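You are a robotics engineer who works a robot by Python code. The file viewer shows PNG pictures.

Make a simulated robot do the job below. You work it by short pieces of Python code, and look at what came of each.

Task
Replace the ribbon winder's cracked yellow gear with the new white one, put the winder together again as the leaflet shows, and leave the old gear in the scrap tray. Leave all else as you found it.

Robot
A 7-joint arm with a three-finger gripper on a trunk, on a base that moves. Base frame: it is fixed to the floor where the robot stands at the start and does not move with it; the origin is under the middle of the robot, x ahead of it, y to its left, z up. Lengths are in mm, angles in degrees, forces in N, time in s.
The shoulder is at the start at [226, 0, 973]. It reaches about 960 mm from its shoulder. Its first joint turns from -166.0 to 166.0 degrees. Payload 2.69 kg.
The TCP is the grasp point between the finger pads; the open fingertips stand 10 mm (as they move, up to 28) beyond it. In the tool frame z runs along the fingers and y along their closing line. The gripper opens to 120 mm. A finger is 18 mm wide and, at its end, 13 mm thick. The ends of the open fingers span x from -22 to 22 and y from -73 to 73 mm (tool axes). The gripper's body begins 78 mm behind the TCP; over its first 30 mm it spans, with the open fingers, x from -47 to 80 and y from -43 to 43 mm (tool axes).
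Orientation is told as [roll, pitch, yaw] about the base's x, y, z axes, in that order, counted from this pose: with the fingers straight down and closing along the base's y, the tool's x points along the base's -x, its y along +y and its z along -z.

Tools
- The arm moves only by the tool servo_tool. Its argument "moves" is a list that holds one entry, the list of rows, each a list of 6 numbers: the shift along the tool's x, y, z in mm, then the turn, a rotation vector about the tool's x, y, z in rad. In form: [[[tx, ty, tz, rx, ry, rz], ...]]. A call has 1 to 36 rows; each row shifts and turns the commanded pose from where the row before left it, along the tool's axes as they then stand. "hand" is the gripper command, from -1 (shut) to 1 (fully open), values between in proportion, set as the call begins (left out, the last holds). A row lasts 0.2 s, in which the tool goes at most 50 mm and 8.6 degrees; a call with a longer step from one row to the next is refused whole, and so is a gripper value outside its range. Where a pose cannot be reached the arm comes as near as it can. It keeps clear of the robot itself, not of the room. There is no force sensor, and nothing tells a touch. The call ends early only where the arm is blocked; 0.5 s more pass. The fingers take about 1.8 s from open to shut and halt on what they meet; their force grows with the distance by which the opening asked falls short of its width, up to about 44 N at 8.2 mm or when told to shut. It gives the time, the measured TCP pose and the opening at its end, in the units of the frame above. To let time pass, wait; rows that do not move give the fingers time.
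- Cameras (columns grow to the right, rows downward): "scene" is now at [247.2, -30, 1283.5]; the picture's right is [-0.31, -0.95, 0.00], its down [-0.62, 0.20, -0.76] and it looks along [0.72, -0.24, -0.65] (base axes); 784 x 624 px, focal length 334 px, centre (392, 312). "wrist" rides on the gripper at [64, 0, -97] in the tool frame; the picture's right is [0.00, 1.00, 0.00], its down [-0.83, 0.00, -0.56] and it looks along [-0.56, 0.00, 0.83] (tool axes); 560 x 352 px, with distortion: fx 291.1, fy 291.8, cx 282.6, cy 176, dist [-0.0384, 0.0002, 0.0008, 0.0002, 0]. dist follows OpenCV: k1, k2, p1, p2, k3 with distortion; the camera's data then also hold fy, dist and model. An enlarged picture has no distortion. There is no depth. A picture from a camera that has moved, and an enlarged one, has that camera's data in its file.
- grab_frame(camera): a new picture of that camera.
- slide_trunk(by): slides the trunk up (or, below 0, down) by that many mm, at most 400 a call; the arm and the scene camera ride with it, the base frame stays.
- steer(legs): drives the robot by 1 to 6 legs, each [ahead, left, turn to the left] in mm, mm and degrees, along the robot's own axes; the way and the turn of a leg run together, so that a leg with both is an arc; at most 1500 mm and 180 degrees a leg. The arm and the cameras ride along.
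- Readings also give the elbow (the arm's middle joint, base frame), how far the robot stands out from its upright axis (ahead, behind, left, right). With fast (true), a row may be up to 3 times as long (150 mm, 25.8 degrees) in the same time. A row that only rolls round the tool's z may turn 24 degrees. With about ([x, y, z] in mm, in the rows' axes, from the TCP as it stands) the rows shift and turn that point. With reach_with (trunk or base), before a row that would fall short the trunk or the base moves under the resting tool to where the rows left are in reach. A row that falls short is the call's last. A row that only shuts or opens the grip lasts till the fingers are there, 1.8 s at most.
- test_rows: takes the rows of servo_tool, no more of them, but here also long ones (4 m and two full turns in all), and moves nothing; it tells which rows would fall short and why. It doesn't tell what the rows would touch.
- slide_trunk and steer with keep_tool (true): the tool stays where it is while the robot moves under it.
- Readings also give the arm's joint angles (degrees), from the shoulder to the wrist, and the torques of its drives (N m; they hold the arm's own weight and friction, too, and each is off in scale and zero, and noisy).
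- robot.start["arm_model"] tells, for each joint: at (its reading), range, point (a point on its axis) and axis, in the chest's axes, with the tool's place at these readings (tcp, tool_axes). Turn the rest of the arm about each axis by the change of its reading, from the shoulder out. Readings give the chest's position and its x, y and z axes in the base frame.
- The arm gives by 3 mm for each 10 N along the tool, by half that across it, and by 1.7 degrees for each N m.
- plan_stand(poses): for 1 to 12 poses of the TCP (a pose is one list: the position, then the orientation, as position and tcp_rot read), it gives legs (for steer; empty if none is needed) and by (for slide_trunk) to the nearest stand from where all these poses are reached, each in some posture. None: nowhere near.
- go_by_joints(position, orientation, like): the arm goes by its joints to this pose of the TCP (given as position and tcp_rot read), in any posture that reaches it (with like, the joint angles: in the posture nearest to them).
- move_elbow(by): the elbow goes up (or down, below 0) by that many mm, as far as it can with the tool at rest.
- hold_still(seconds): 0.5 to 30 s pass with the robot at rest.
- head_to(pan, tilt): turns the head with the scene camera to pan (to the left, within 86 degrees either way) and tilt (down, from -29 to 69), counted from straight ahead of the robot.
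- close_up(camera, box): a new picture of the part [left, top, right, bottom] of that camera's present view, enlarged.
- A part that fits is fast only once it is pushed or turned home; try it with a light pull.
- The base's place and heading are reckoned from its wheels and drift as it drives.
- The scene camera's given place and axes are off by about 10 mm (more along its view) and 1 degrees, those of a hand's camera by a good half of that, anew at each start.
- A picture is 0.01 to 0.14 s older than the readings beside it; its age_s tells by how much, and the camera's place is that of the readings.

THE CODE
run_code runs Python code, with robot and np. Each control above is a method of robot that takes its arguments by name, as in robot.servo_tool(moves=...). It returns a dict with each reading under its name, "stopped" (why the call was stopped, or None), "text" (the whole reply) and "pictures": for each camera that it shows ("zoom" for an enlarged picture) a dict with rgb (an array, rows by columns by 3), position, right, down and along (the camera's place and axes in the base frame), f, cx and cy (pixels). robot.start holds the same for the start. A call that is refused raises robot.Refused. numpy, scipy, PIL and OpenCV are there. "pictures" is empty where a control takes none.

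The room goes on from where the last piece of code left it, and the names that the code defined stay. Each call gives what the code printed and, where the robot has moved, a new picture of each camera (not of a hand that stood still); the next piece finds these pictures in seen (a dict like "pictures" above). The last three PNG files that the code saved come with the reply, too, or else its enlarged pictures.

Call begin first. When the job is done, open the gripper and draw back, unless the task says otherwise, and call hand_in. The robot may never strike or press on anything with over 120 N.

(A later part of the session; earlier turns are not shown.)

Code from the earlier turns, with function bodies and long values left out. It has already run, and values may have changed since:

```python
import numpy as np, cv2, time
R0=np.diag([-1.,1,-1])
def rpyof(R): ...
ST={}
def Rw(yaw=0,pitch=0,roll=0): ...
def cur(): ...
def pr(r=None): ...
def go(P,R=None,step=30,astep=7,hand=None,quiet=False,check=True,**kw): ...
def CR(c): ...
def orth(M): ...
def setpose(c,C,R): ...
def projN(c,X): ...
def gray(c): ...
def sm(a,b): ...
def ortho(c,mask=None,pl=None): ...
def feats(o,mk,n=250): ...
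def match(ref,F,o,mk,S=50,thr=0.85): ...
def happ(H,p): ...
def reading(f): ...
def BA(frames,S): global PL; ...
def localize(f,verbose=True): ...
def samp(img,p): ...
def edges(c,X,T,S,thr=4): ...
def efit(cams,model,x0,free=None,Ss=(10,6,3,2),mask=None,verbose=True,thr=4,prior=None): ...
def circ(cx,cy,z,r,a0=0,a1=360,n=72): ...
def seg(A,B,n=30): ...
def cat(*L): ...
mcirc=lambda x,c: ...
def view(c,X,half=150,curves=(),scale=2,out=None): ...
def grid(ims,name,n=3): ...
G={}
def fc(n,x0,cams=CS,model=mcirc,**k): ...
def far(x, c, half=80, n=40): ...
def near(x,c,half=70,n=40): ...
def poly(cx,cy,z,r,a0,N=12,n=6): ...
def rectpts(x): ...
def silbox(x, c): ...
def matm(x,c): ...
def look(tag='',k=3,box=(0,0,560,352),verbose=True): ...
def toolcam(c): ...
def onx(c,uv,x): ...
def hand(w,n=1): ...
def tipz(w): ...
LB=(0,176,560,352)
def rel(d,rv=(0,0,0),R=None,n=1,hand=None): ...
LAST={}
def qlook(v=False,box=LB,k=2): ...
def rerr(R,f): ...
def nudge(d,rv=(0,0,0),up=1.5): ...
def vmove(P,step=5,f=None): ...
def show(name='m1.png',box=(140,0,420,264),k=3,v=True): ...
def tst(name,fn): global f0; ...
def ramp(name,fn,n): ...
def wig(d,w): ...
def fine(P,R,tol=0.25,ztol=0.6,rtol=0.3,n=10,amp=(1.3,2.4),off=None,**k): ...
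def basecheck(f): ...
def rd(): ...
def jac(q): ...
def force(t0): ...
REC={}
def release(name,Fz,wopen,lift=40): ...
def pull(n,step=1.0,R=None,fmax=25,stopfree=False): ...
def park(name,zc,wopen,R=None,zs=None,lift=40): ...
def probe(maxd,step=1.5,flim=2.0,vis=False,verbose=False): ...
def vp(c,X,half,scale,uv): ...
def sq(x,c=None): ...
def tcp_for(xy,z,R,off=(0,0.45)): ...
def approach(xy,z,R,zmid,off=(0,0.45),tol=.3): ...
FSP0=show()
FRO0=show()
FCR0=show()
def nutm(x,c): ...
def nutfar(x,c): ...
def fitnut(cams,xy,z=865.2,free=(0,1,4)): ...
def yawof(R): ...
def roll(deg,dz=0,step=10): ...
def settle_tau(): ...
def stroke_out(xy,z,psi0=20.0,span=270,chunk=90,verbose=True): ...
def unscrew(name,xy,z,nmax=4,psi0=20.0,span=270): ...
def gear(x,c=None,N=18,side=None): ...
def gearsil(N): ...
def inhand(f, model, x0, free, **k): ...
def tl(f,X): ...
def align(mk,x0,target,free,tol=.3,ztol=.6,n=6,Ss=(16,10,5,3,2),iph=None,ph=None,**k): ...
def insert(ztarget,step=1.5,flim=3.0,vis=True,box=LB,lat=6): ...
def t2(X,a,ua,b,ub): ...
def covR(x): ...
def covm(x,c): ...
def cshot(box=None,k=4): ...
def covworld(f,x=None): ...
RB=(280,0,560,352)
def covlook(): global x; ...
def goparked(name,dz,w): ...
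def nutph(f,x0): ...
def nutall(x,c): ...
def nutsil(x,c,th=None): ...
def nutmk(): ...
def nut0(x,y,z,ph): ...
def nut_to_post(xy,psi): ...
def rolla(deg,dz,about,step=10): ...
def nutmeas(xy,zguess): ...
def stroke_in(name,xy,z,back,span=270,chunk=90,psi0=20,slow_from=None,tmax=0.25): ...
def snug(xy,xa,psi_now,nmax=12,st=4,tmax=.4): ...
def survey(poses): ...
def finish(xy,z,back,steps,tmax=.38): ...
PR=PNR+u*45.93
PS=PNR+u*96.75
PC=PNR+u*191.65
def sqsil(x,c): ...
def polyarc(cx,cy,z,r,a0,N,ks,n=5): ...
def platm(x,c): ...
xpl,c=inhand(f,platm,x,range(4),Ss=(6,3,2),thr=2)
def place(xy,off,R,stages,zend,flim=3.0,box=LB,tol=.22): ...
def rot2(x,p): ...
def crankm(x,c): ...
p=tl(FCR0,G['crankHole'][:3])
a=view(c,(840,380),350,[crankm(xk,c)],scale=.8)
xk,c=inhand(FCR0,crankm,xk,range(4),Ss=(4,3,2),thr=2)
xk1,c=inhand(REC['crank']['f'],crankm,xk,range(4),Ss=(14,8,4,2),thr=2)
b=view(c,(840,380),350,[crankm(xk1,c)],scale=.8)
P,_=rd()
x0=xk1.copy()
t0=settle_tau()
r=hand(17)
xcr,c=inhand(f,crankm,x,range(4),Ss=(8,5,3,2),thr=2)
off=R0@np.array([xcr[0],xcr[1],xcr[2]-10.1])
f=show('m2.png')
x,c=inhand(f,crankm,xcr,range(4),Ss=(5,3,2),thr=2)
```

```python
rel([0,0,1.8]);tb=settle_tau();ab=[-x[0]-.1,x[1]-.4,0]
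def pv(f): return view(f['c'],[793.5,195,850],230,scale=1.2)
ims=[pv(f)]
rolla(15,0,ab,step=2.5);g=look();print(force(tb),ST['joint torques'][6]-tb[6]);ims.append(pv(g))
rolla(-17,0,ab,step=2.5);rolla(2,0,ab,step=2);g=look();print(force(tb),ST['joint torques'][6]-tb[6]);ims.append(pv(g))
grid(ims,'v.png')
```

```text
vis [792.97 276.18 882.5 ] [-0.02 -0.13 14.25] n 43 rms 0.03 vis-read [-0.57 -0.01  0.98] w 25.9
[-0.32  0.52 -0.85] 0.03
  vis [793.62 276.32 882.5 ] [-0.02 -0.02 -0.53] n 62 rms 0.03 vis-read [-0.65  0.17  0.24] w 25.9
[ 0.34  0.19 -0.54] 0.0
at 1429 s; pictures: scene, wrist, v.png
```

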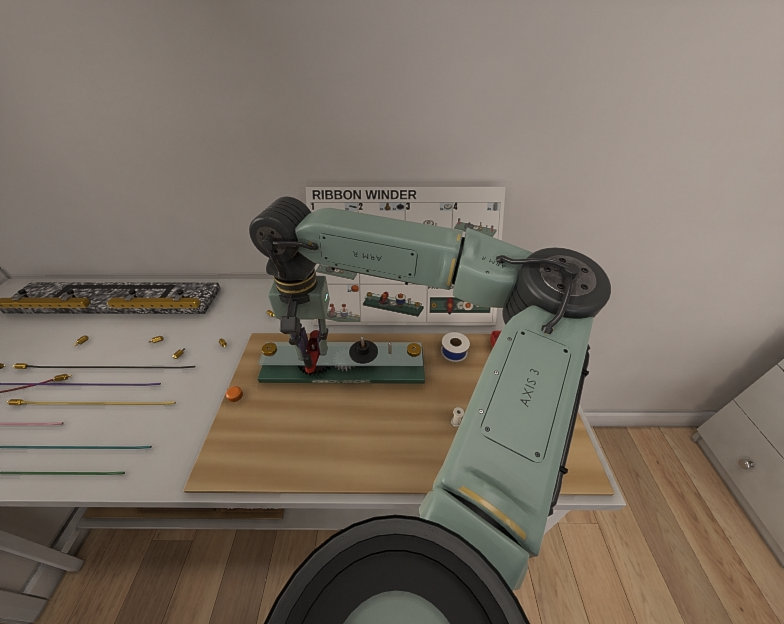

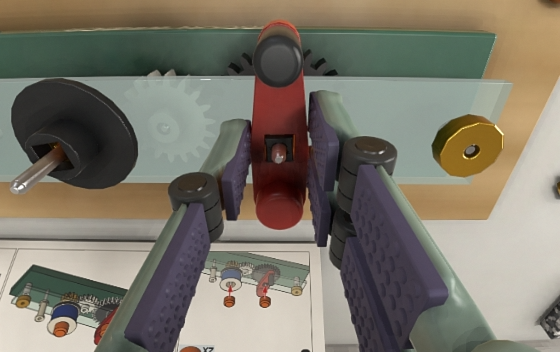

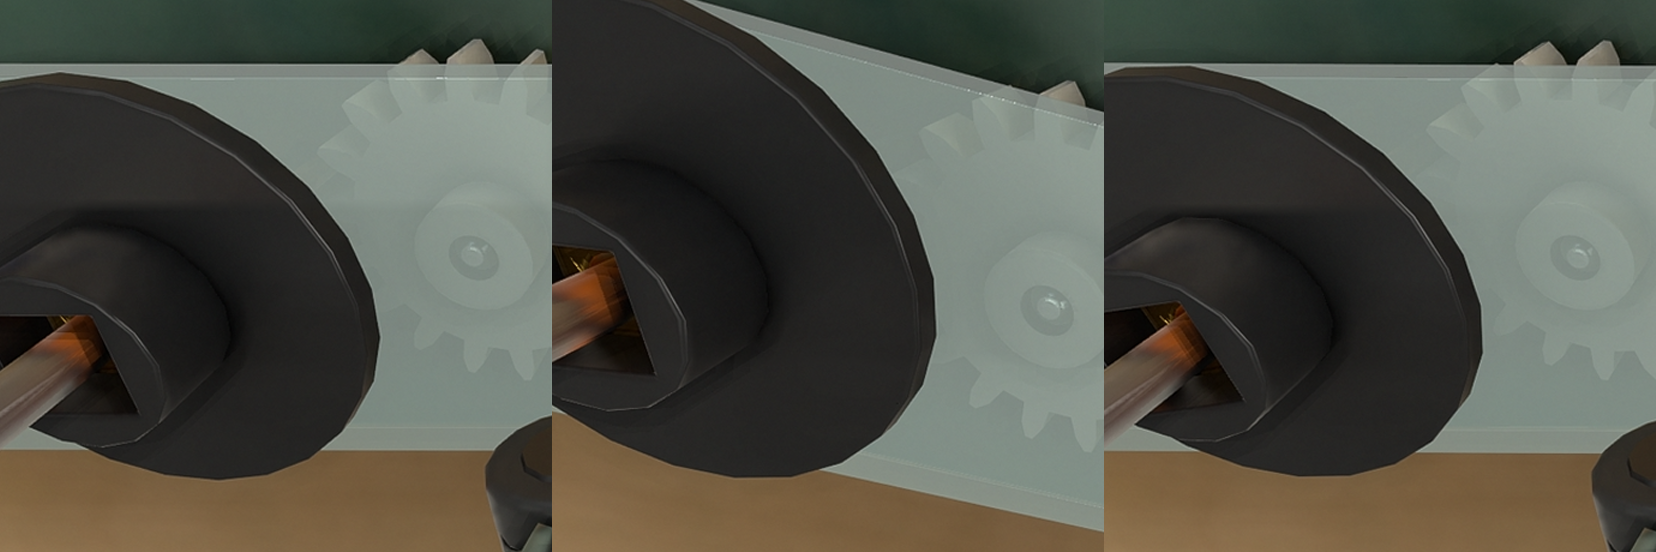

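```python
hand(29);hand(40);rel([0,0,64],n=8)
def rollm(x,c):
    return cat(circ(x[0],x[1],x[2],8.93,-75,75,30),circ(x[0],x[1],x[2],3.29,n=30),circ(x[0]+x[3],x[1]+x[4],x[2]-33.9,8.93,125,235,24))
xr0,c=inhand(FRO0,rollm,[0,.9,3.3,0,0],range(5),Ss=(6,3,2),thr=2);a=view(c,(840,470),200,[rollm(xr0,c)],scale=1.4)
xr1,c=inhand(REC['roller']['f'],rollm,[0,-2,3.3,0,0],range(3),Ss=(16,10,6,3,2),thr=2);b=view(c,(840,470),200,[rollm(xr1,c)],scale=1.4)
CBX=[(210,60,350,232),4]
goparked('roller',42,34)
P,_=rd();x0=xr1.copy();x0[2]-=P[2]-838.9
x,c=align(lambda:rollm,x0,[0,.9,-39],range(3),tol=.6,ztol=3,thr=2)
rel([0,0,x[2]-3.0],n=7);x[2]=3.0
x,c=align(lambda:rollm,x,[0,.9,3.0],range(3),tol=.4,Ss=(12,8,5,3,2),thr=2);print(rd()[0],yawof(cur()[1]))
grid([a,b,view(c,x[:3]-[0,0,12],280,[rollm(x,c)],scale=1)],'v.png')
```

```text
fit [-0.22  1.    3.65  0.22 -0.08] inl 65/66 of 84 rms 0.27
   fit [ 0.11 -1.24  3.47  0.    0.  ] inl 68/68 of 84 rms 0.30
t 1436.9 W [670.48  14.65 880.7 ] rpy [-0.4  0.7  0. ] w 34.4 q [  88.4   98.6  -76.9  135.8  -74.3   93.5 -131.1]
   fit [  0.41  -1.58 -41.36   0.     0.  ] inl 64/68 of 84 rms 0.32
  aligned [  0.4    1.44 -41.28   0.     0.  ] it 1
   fit [-0.6   1.57  3.42  0.    0.  ] inl 48/54 of 84 rms 0.40
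  aligned [-0.32  0.58  3.43  0.    0.  ] it 6
[672.82  13.51 836.86] -0.09825468581214603
at 1448 s; pictures: scene, wrist, v.png
```

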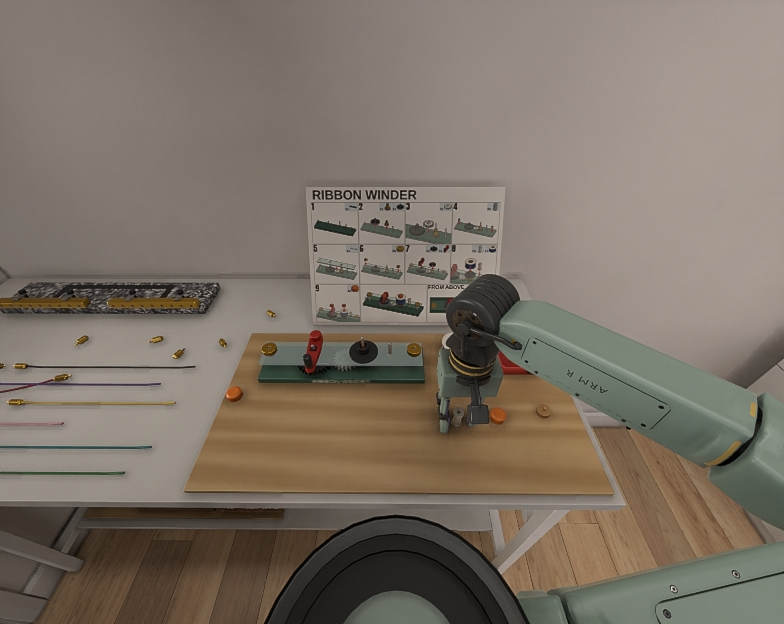

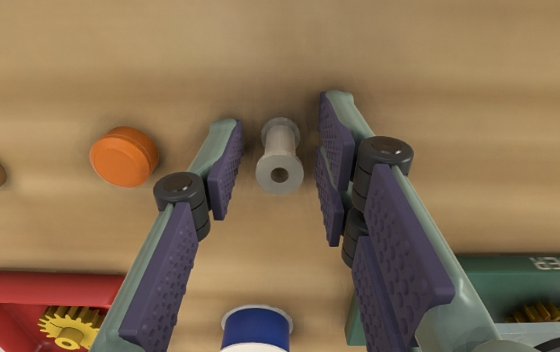

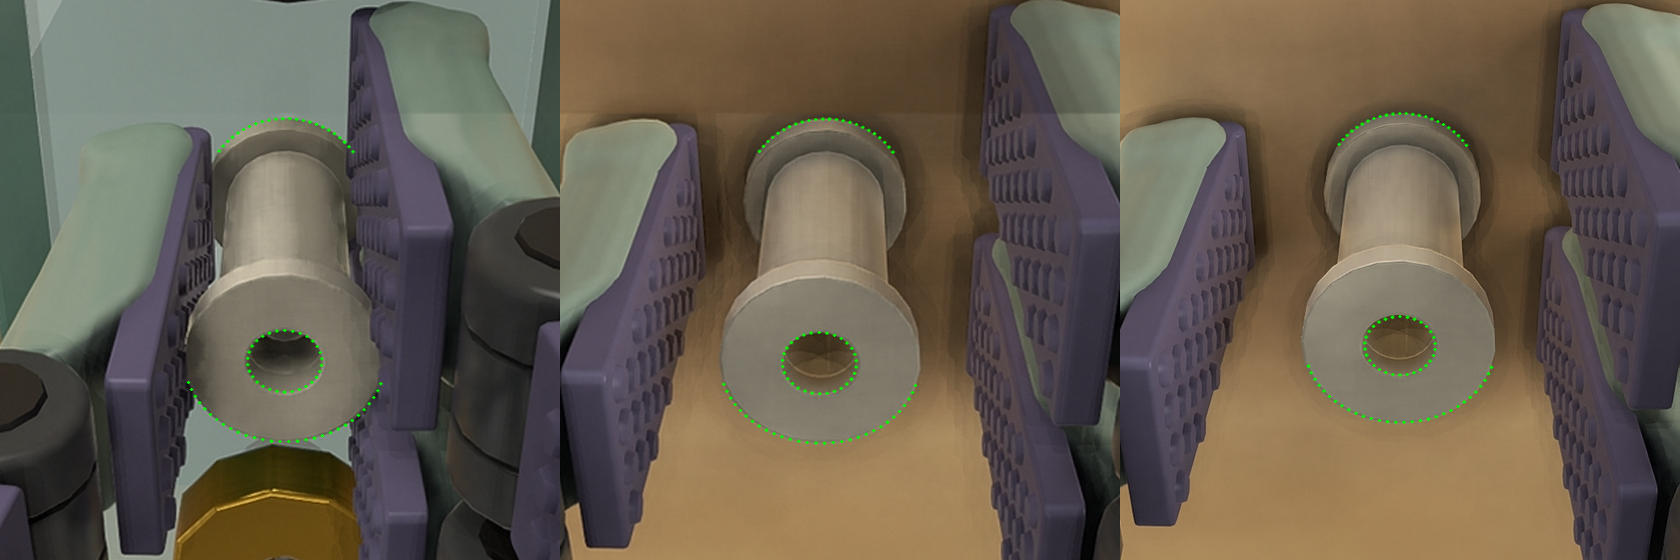

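```python
r=hand(11);pr(r);rel([0,0,8],n=3);rel([0,0,104],n=10)
go([PR[0]-1,PR[1],945],Rw(-90),step=25);f=show('m1.png')
xr,c=inhand(f,rollm,[0,1,3.4,0,0],range(5),Ss=(6,3,2),thr=2)
xr2,c=inhand(f,rollm,[0,1,3.4,0,0],range(3),Ss=(6,3,2),thr=2)
off=R0@np.array([xr2[0],xr2[1]+xr[4],xr2[2]-33.9]);print(off)
f,F=place(PR,off,Rw(-90),[892,883.5],851.4,box=RB)
f=show('m2.png');x,c=inhand(f,rollm,xr2,range(3),Ss=(5,3,2),thr=2);print('roller top',f['Pv']+f['Rv']@R0@x[:3])
```

```text
t 1449.4 W [671.47  13.75 837.2 ] rpy [-0.2  0.4 -0.1] w 16.7 q [  88.8   95.7  -83.7  137.4  -81.3   90.5 -131. ]
t 1455.9 W [791.35 131.33 943.9 ] rpy [  0.2  -0.3 -90.1] w 16.7 q [ 60.  109.2 -78.5 114.9 -68.2  92.  -32.8]
  vis [790.25 131.45 944.17] [  0.22  -0.17 -89.9 ] n 101 rms 0.03 vis-read [-0.62  0.01  0.15] w 16.7
   fit [-1.03  0.83  5.29  0.37  0.09] inl 65/68 of 84 rms 0.23
   fit [-0.3   0.84  4.38  0.    0.  ] inl 55/65 of 84 rms 0.30
[ 0.3   0.93 29.52]
  fine [791.59 130.04 921.53] [  0.21  -0.19 -89.89] err [ 0.31  0.38 -0.02] it 0 n 76 w 16.7
  fine [791.99 130.59 913.38] [  0.22  -0.18 -89.89] err [-0.09 -0.18 -0.37] it 2 n 62 w 16.7
   cmd 911.9 z 911.94 dxy [ 0.01 -0.07] F [-0.2  0.2  0.1]
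   cmd 910.4 z 909.87 dxy [ 0.01 -0.03] F [ 0.   0.4 -0.5]
   cmd 908.9 z 908.51 dxy [ 0.07 -0.1 ] F [-0.   0.1 -0.2]
   cmd 907.4 z 907.07 dxy [ 0.1  -0.16] F [-0.3  0.   0.1]
   cmd 905.9 z 905.67 dxy [ 0.13 -0.23] F [ 0.   0.  -0.4]
   cmd 904.4 z 904.26 dxy [ 0.19 -0.24] F [-0.  -0.3 -0.2]
   cmd 902.9 z 902.97 dxy [0.07 0.07] F [-0.2 -1.1  0.3]
   cmd 901.4 z 900.95 dxy [0.05 0.03] F [-0.1 -0.2 -0.1]
   cmd 899.9 z 899.55 dxy [ 0.06 -0.  ] F [ 0.3 -0.2 -0.2]
   cmd 898.4 z 898.19 dxy [ 0.09 -0.07] F [ 0.  -0.1 -0. ]
   cmd 896.9 z 896.74 dxy [ 0.18 -0.1 ] F [ 0.2 -0.  -0.6]
   cmd 895.4 z 895.36 dxy [ 0.24 -0.17] F [ 0.3 -0.  -0.7]
   cmd 893.9 z 893.93 dxy [ 0.3 -0.2] F [ 0.9  0.1 -0.9]
   cmd 892.4 z 891.97 dxy [ 0.29 -0.18] F [ 0.6  0.4 -0.9]
   cmd 890.9 z 890.93 dxy [ 0.27 -0.2 ] F [ 0.2 -0.  -0.4]
   cmd 889.4 z 889.49 dxy [ 0.31 -0.23] F [ 0.5  0.1 -1. ]
   cmd 887.9 z 888.03 dxy [ 0.31 -0.24] F [ 0.6  0.1 -0.5]
   cmd 886.4 z 886.66 dxy [ 0.32 -0.26] F [ 0.6  0.  -0.5]
   cmd 884.9 z 885.26 dxy [ 0.34 -0.23] F [ 0.4  0.  -0.6]
   cmd 883.4 z 883.18 dxy [ 0.35 -0.21] F [ 0.8 -0.1 -0.8]
   cmd 881.9 z 882.15 dxy [ 0.3  -0.22] F [ 0.6  0.  -0.6]
   cmd 880.4 z 880.42 dxy [ 0.27 -0.33] F [ 0.9 -0.5  0.3]
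   cmd 878.9 z 880.42 dxy [ 0.27 -0.31] F [ 0.6 -0.3  2.3]
   cmd 877.9 z 880.36 dxy [ 0.21 -0.34] F [ 1.  -0.4  4.1]
part bottom [793.26 130.5  850.85]
  vis [792.19 130.28 880.34] [  0.27  -0.15 -89.92] n 20 rms 0.05 vis-read [ 0.1  -0.43 -0.36] w 16.3
   fit [-0.26  0.86  4.42  0.    0.  ] inl 59/66 of 84 rms 0.32
roller top [793.03 130.55 884.76]
at 1487 s; pictures: scene, wrist, m1.png, m2.png
```

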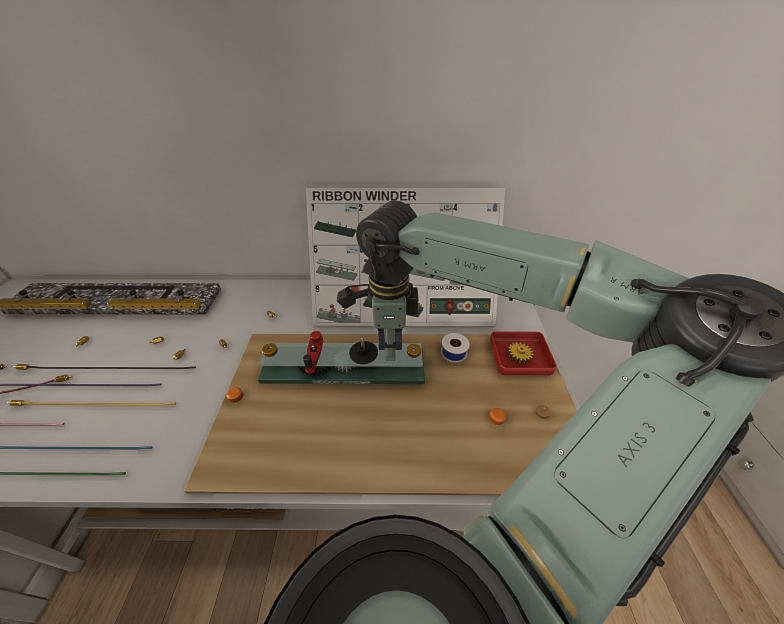

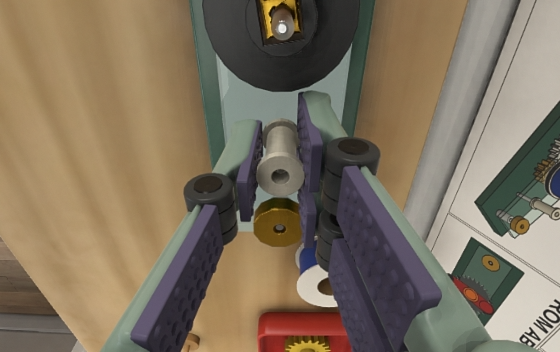

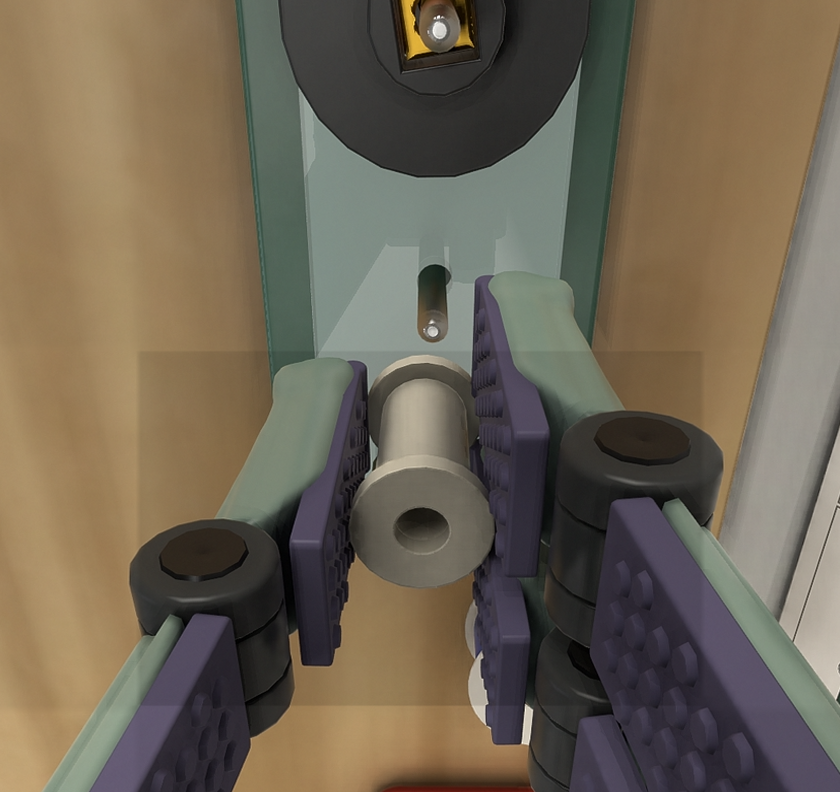

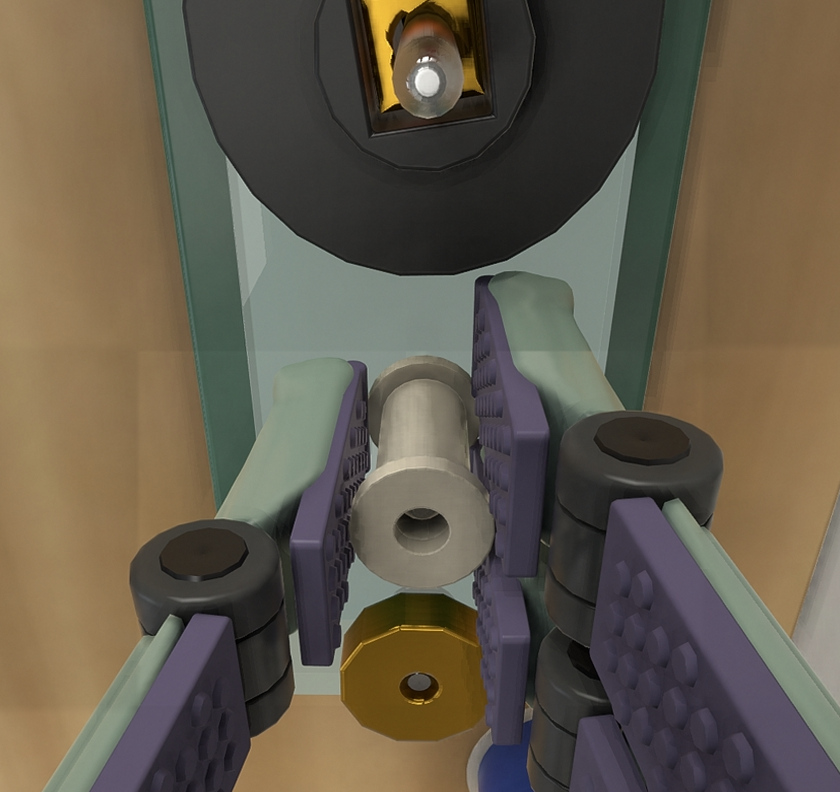

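```python
import inspect
rel([0,0,1.5]); hand(20); hand(30); rel([0,0,65],n=8)
print(cur())
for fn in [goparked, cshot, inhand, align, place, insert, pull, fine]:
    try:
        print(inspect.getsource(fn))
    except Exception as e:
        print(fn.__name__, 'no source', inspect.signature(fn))
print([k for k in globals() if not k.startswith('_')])
```

```text
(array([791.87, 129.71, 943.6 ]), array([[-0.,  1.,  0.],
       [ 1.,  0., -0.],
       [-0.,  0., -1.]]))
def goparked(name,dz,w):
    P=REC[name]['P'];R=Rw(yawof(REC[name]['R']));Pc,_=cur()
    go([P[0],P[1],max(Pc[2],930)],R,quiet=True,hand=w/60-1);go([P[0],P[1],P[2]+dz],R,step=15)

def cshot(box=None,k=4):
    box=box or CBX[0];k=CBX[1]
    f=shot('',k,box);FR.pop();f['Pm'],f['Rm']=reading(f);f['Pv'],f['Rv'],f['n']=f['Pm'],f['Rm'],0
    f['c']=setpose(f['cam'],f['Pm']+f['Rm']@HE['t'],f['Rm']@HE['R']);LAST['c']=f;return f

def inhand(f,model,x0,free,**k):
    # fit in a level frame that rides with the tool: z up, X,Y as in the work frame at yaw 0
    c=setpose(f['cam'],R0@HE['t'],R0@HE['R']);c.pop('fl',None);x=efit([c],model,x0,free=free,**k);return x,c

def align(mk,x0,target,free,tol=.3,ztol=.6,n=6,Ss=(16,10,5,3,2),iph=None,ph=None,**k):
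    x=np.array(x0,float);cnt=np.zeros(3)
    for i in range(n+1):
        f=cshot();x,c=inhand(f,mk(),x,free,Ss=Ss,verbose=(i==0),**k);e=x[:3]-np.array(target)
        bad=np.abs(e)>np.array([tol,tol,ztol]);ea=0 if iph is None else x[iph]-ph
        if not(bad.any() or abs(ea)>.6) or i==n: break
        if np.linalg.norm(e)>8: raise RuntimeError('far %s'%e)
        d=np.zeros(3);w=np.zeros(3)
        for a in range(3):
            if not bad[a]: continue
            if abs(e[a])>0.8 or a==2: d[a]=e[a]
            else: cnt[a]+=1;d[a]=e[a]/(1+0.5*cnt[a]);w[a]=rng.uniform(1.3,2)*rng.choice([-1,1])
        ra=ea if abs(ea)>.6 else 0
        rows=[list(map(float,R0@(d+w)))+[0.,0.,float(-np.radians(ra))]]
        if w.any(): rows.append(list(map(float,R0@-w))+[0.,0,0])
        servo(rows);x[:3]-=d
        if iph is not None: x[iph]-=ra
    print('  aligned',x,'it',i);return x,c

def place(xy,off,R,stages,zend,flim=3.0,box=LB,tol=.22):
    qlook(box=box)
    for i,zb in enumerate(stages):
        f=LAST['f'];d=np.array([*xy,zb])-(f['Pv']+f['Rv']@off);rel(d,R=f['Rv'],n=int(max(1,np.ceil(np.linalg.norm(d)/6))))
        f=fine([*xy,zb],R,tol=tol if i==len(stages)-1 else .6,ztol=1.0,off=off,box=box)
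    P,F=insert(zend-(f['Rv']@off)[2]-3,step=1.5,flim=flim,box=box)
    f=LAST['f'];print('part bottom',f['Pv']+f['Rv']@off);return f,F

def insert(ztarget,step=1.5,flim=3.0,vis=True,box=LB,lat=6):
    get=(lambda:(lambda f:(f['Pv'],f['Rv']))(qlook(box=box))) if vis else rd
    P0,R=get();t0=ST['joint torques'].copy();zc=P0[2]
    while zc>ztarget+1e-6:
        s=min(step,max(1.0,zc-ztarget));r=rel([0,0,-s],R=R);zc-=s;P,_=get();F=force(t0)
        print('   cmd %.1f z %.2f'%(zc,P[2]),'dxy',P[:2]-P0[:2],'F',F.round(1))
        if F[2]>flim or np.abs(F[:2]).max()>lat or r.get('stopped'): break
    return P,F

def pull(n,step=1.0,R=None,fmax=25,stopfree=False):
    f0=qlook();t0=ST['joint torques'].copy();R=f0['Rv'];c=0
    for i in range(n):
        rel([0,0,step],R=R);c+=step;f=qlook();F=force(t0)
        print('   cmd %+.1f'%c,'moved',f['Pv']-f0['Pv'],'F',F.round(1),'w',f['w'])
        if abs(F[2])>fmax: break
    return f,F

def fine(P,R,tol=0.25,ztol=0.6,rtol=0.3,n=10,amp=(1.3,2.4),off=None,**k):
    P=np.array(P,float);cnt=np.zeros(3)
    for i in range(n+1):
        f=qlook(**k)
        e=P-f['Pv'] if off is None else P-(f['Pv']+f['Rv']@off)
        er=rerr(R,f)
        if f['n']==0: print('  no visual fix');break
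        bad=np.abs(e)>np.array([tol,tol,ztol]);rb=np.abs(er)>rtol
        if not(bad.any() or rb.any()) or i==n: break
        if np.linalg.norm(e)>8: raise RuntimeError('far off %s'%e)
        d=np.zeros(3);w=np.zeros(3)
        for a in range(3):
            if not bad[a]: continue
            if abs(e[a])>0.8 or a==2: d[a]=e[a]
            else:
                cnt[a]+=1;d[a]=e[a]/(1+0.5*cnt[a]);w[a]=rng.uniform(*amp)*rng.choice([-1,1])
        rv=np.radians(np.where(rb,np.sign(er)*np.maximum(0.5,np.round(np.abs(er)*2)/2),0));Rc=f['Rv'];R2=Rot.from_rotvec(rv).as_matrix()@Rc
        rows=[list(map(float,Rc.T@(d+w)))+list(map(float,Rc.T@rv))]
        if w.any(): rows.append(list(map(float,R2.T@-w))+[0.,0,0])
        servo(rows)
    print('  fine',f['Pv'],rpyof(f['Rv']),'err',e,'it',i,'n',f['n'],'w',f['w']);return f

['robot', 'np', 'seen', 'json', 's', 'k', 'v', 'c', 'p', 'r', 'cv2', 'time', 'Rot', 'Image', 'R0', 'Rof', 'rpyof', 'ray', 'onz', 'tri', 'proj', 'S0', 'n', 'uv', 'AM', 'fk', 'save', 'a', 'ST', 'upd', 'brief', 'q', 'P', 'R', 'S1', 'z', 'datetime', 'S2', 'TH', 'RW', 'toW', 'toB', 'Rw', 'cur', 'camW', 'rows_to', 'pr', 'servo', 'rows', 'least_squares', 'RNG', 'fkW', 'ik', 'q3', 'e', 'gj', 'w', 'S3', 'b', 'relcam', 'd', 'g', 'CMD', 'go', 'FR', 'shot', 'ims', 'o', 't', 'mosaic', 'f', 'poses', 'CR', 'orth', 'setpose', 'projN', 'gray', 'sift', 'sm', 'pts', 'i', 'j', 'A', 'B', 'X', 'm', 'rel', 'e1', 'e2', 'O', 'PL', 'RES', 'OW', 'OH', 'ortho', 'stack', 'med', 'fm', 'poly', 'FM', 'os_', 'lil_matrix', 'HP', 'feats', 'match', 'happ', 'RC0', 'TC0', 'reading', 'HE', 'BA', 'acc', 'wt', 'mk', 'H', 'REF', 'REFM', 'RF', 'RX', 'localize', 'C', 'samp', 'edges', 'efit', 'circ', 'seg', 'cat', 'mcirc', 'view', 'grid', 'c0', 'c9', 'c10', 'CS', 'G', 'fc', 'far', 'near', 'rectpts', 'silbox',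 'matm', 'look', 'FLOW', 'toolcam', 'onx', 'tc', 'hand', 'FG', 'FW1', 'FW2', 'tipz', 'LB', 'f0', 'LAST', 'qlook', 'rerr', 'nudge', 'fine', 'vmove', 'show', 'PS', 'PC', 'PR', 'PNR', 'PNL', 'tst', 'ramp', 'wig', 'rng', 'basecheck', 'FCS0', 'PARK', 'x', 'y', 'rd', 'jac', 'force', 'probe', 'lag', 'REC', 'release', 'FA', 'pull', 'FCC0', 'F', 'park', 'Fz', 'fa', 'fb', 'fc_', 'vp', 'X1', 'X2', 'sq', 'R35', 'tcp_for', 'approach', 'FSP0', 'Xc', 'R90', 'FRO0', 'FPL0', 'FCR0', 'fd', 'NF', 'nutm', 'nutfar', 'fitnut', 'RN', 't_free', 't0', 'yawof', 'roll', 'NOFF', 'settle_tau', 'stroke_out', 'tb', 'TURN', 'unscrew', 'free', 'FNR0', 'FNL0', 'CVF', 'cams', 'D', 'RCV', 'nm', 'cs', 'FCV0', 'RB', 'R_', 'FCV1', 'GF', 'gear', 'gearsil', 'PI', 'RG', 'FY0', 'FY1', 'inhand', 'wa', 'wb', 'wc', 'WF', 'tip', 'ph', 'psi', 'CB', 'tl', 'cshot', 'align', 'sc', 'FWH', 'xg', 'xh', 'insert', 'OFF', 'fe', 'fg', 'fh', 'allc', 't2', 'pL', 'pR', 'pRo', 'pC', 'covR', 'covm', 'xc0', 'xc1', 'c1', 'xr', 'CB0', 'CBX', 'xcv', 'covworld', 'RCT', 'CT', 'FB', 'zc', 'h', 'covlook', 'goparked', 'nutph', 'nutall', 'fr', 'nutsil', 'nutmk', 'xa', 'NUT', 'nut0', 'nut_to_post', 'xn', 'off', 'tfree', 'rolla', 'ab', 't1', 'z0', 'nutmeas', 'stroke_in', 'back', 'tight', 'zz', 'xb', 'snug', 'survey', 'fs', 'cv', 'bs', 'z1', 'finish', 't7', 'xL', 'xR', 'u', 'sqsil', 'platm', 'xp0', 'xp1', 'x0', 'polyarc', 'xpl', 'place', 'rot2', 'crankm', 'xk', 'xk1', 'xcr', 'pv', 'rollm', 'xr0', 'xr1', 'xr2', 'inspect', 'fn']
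at 1491 s; pictures: scene, wrist
```

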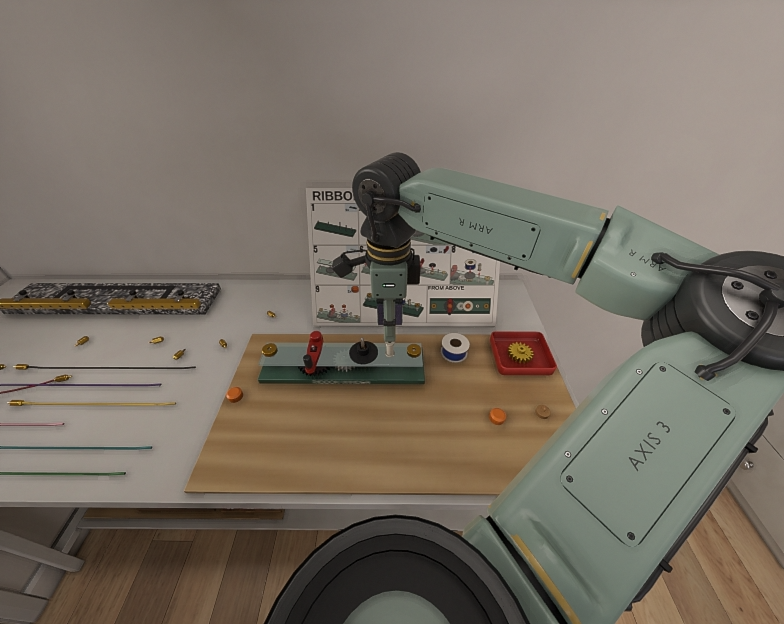

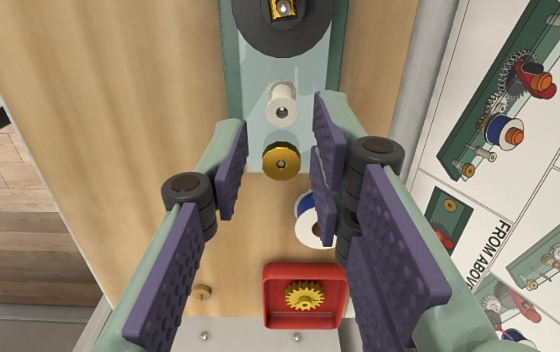

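```python
print(G['spoolTop'],G['spoolHole'])
print(REC['spool']['P'],rpyof(REC['spool']['R']),REC['spool'].keys())
rel([0,0,10])
goparked('spool',30,68)
print(cur())
```

```text
[792.1  181.03 886.59  28.02] [792.1  181.   886.9   12.07]
[834.1   -4.03 843.19] [ 0.28 -0.07 -0.22] dict_keys(['P', 'R', 'w', 'f'])
t 1495.8 W [832.98  -3.24 874.4 ] rpy [-0.1 -0.1 -0.1] w 67.5 q [  69.    96.9  -83.   106.3  -81.5   94.6 -141.8]
(array([832.98,  -3.24, 874.4 ]), array([[-1.,  0.,  0.],
       [ 0.,  1., -0.],
       [-0., -0., -1.]]))
at 1496 s; pictures: scene, wrist
```

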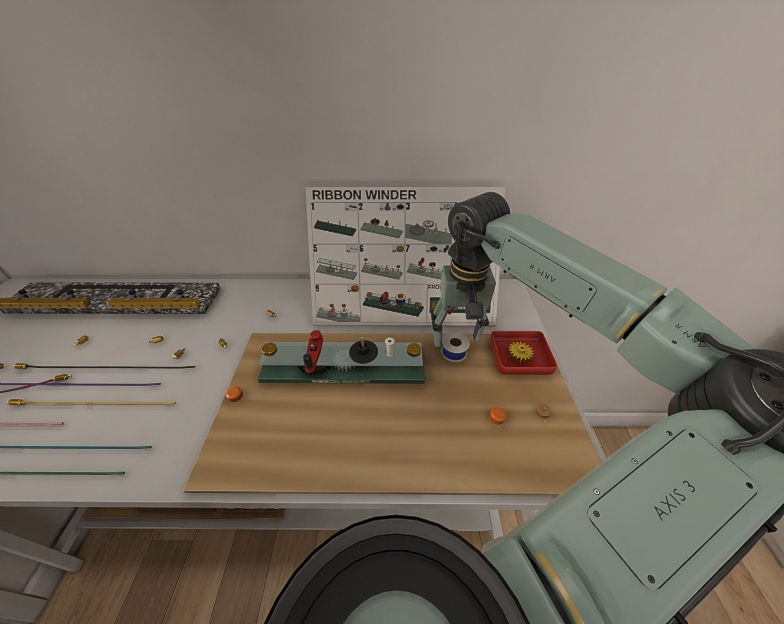

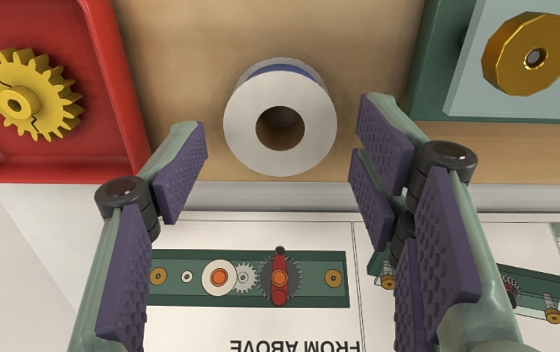

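```python
def spoolm(x,c):
    return cat(circ(x[0],x[1],x[2],28.02,-75,75,36),circ(x[0],x[1],x[2],28.02,115,245,30),circ(x[0],x[1],x[2]+0.3,12.07,n=48))
xs0,c0_=inhand(FSP0,spoolm,[0,0,-5.9],[0,1,2],Ss=(16,10,5,3,2))
xs1,c1_=inhand(REC['spool']['f'],spoolm,[0,0,-5.9],[0,1,2],Ss=(16,10,5,3,2))
CBX[:]=[(140,30,420,206),4]
f=cshot()
xs2,c2_=inhand(f,spoolm,[1,-0.8,-37],[0,1,2],Ss=(24,16,10,5,3,2))
grid([view(c,x[:3],half=330,curves=[spoolm(x,c)],scale=.8) for c,x in [(c0_,xs0),(c1_,xs1),(c2_,xs2)]],'m1.png')
print(FSP0['w'],REC['spool']['w'])
```

```text
fit [-0.45  0.47 -5.84] inl 91/95 of 114 rms 0.33
   fit [-0.12  0.5  -5.22] inl 93/98 of 114 rms 0.29
   fit [ -0.28   0.31 -37.62] inl 96/101 of 114 rms 0.27
55.2 55.2
at 1496 s; pictures: scene, wrist, m1.png
```

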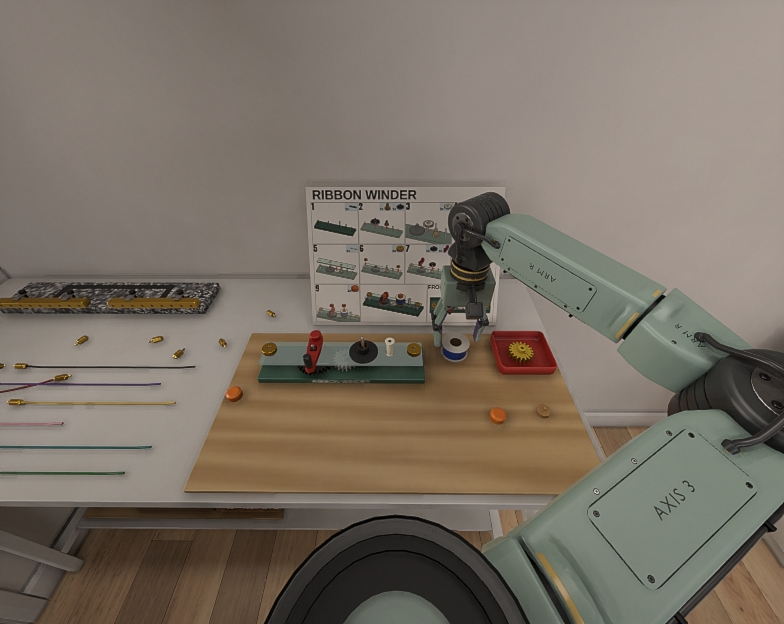

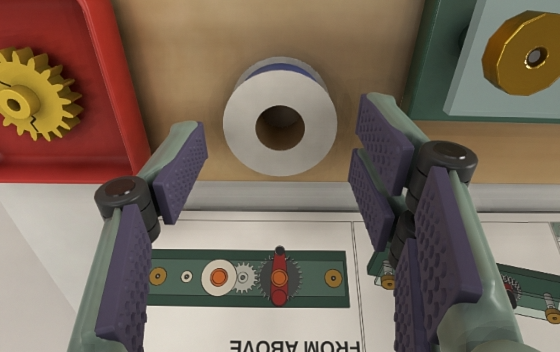

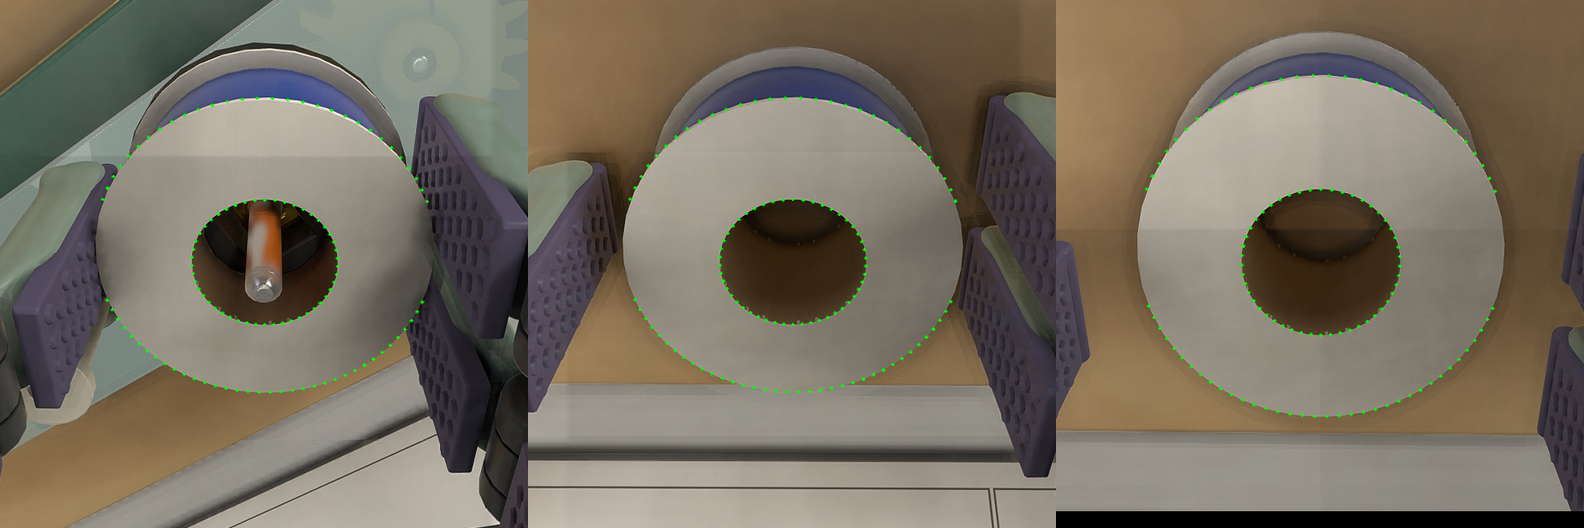

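```python
x=xs2.copy()
rel([0,0,x[2]+5.9],n=4)
x,c=align(lambda:spoolm,[x[0],x[1],-5.9],[-0.3,0.5,-5.9],[0,1,2],tol=.5,ztol=1.0)
hand(58);hand(50)
print(ST['opening'] if 'opening' in ST else ST.keys())
rel([0,0,30],n=4)
f=cshot();xs3,c3_=inhand(f,spoolm,x,[0,1,2])
grid([view(c3_,xs3[:3],half=330,curves=[spoolm(xs3,c3_)],scale=1)],'m1.png',n=1)
```

```text
fit [ 0.35  0.19 -5.62] inl 71/76 of 114 rms 0.30
  aligned [-0.74  0.33 -5.65] it 1
dict_keys(['position', 'tcp_rot', 'width', 'joint angles', 'joint torques', 'elbow', 'chest position', 'chest axes', 'robot x, y, heading', 'time_s'])
   fit [-0.85  0.39 -5.64] inl 79/81 of 114 rms 0.30
at 1502 s; pictures: scene, wrist, m1.png
```

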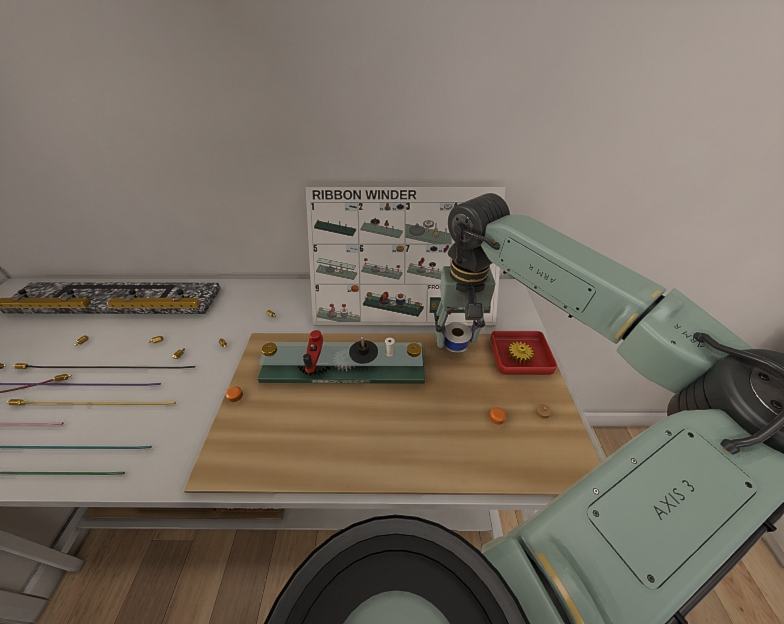

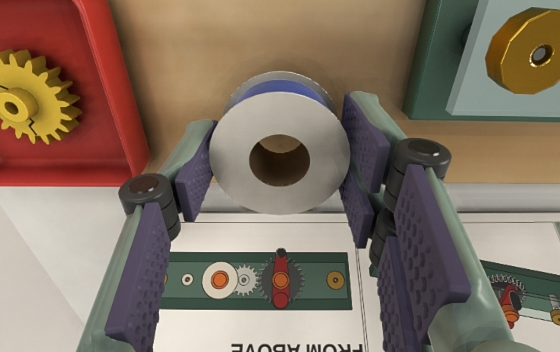

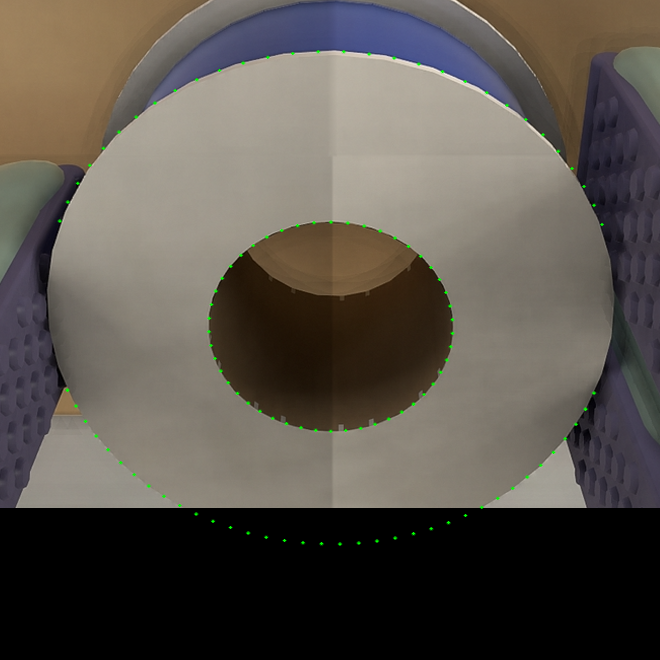

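```python
Pc,_=cur()
go([Pc[0],Pc[1],955],Rw(0),step=15,quiet=True)
go([PS[0],PS[1],955],Rw(-35),step=20)
f=show()
def spool5(x,c):
    return cat(circ(x[0],x[1],x[2],28.02,-75,75,36),circ(x[0],x[1],x[2],28.02,115,245,30),circ(x[0],x[1],x[2]+0.3,12.07,n=48),circ(x[0]+x[3],x[1]+x[4],x[2]-28.4,12.07,-50,50,20))
xs4,c4_=inhand(f,spool5,[*xs3,0,0],[0,1,2,3,4])
xs5,c5_=inhand(FSP0,spool5,[*xs0,0,0],[0,1,2,3,4])
grid([view(c4_,xs4[:3],half=260,curves=[spool5(xs4,c4_)],scale=1.5)],'m2.png',n=1)
print(FSP0['Pv'],rpyof(FSP0['Rv']))
```

```text
t 1506.0 W [789.98 180.27 955.3 ] rpy [ -0.2   0.  -34.7] w 54.8 q [ 52.9 110.4 -78.  113.  -66.6  92.7 -82.5]
  vis [790.41 180.57 954.93] [ -0.16   0.04 -34.61] n 140 rms 0.05 vis-read [ 0.1   0.1  -0.01] w 54.8
   fit [-0.81  0.4  -5.66 -0.06  0.05] inl 114/118 of 134 rms 0.29
   fit [-0.48  0.47 -5.8   1.51  0.53] inl 101/106 of 134 rms 0.32
[792.08 180.76 892.83] [  0.01   0.18 -34.96]
at 1506 s; pictures: scene, wrist, m1.png, m2.png
```

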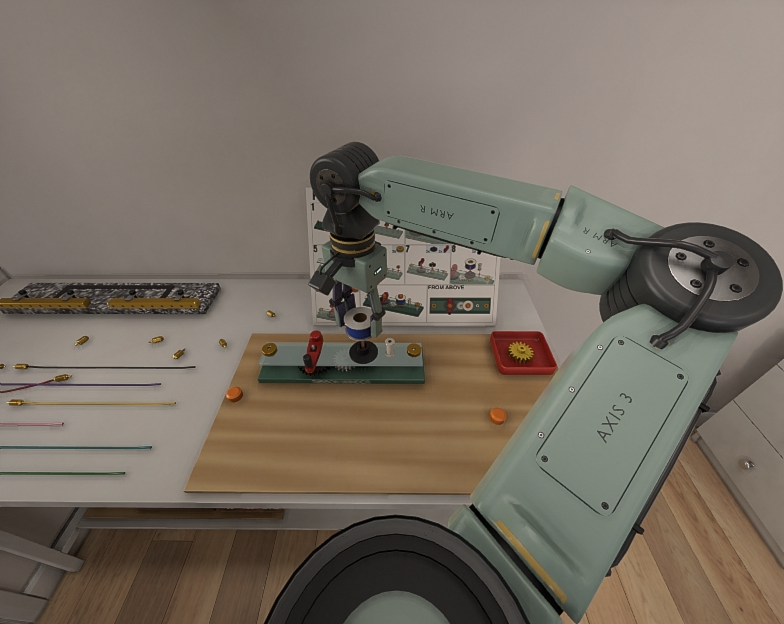

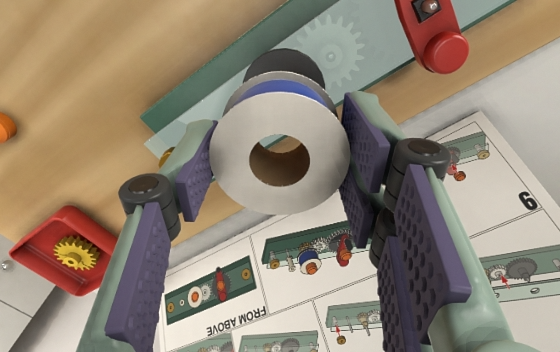

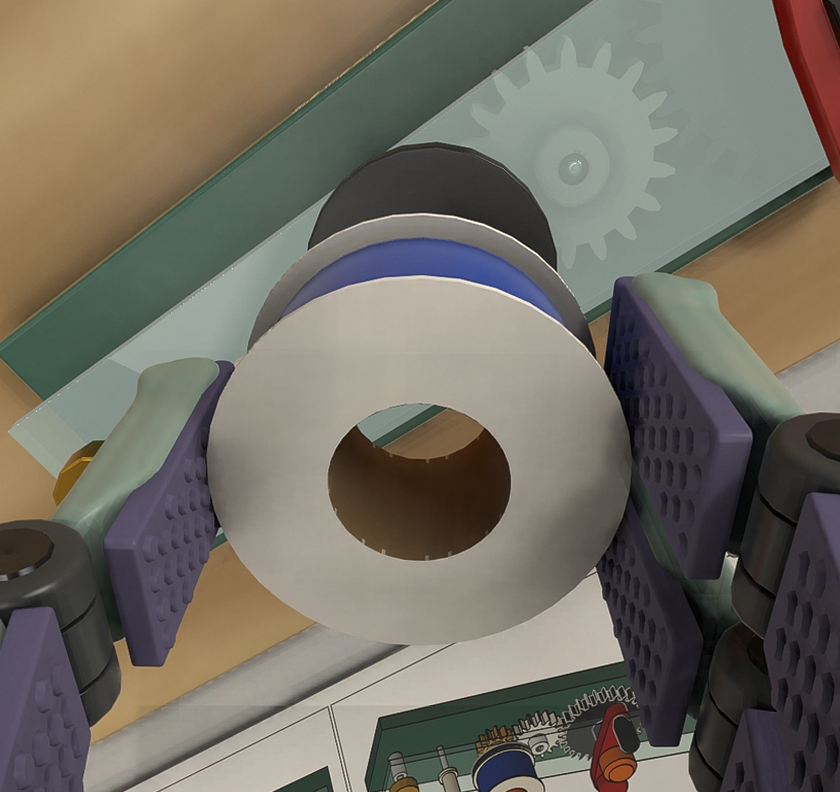

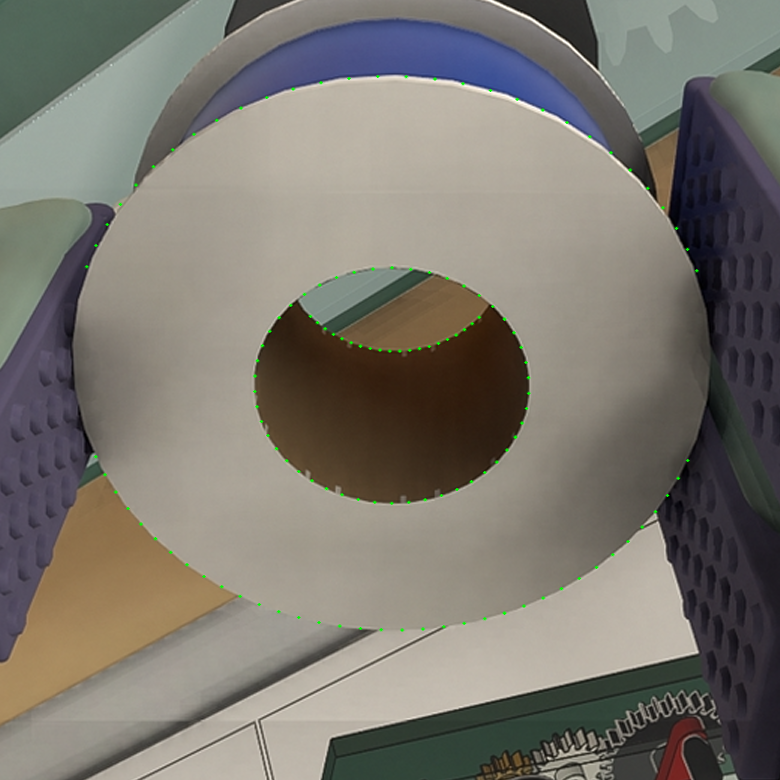

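```python
off=R0@np.array([xs4[0],xs4[1],xs4[2]-28.5])
f,F=place((793.4,181.25),off,Rw(-35),[900,876],858.2,flim=3,box=LB)
f=show()
xs6,c6_=inhand(f,spoolm,xs4[:3],[0,1,2])
print('top world',f['Pv']+f['Rv']@(R0@xs6))
```

```text
fine [793.77 180.42 933.89] [ -0.17   0.05 -35.11] err [0.15 0.1  0.27] it 2 n 101 w 54.8
  fine [793.7  180.6  910.12] [ -0.15   0.03 -35.11] err [ 0.2  -0.08  0.04] it 10 n 81 w 54.8
   cmd 908.6 z 908.98 dxy [-0.03  0.03] F [ 0.5  0.5 -0.7]
   cmd 907.1 z 907.52 dxy [ 0.06 -0.03] F [ 0.5  0.2 -0.2]
   cmd 905.6 z 905.99 dxy [ 0.11 -0.07] F [ 0.5  0.5 -0.8]
   cmd 904.1 z 904.49 dxy [ 0.2  -0.14] F [ 0.4  0.3 -0.2]
   cmd 902.6 z 902.94 dxy [ 0.26 -0.19] F [ 0.9  0.3 -0.9]
   cmd 901.1 z 901.46 dxy [ 0.33 -0.23] F [ 0.7  0.3 -0.6]
   cmd 899.6 z 900.44 dxy [ 0.35 -0.26] F [ 0.5  0.  -0.3]
   cmd 898.1 z 898.30 dxy [ 0.31 -0.25] F [ 0.5  0.5 -1. ]
   cmd 896.6 z 897.10 dxy [ 0.26 -0.23] F [ 0.6  0.5 -0.9]
   cmd 895.1 z 895.09 dxy [ 0.27 -0.24] F [ 0.9  0.2 -0.9]
   cmd 893.6 z 894.03 dxy [ 0.29 -0.23] F [ 0.9  0.7 -0.9]
   cmd 892.1 z 892.52 dxy [ 0.35 -0.26] F [ 0.8  0.4 -1. ]
   cmd 890.6 z 892.37 dxy [ 0.37 -0.29] F [1.6 0.2 2. ]
   cmd 889.4 z 892.38 dxy [ 0.34 -0.29] F [ 1.4 -0.1  6.4]
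part bottom [793.59 181.08 858.22]
  vis [794.05 180.32 892.4 ] [ -0.08  -0.01 -35.1 ] n 78 rms 0.05 vis-read [ 0.4  -0.27  0.26] w 54.8
   fit [-0.81  0.41 -5.58] inl 97/103 of 114 rms 0.30
top world [793.61 181.11 886.82]
at 1539 s; pictures: scene, wrist, m1.png
```

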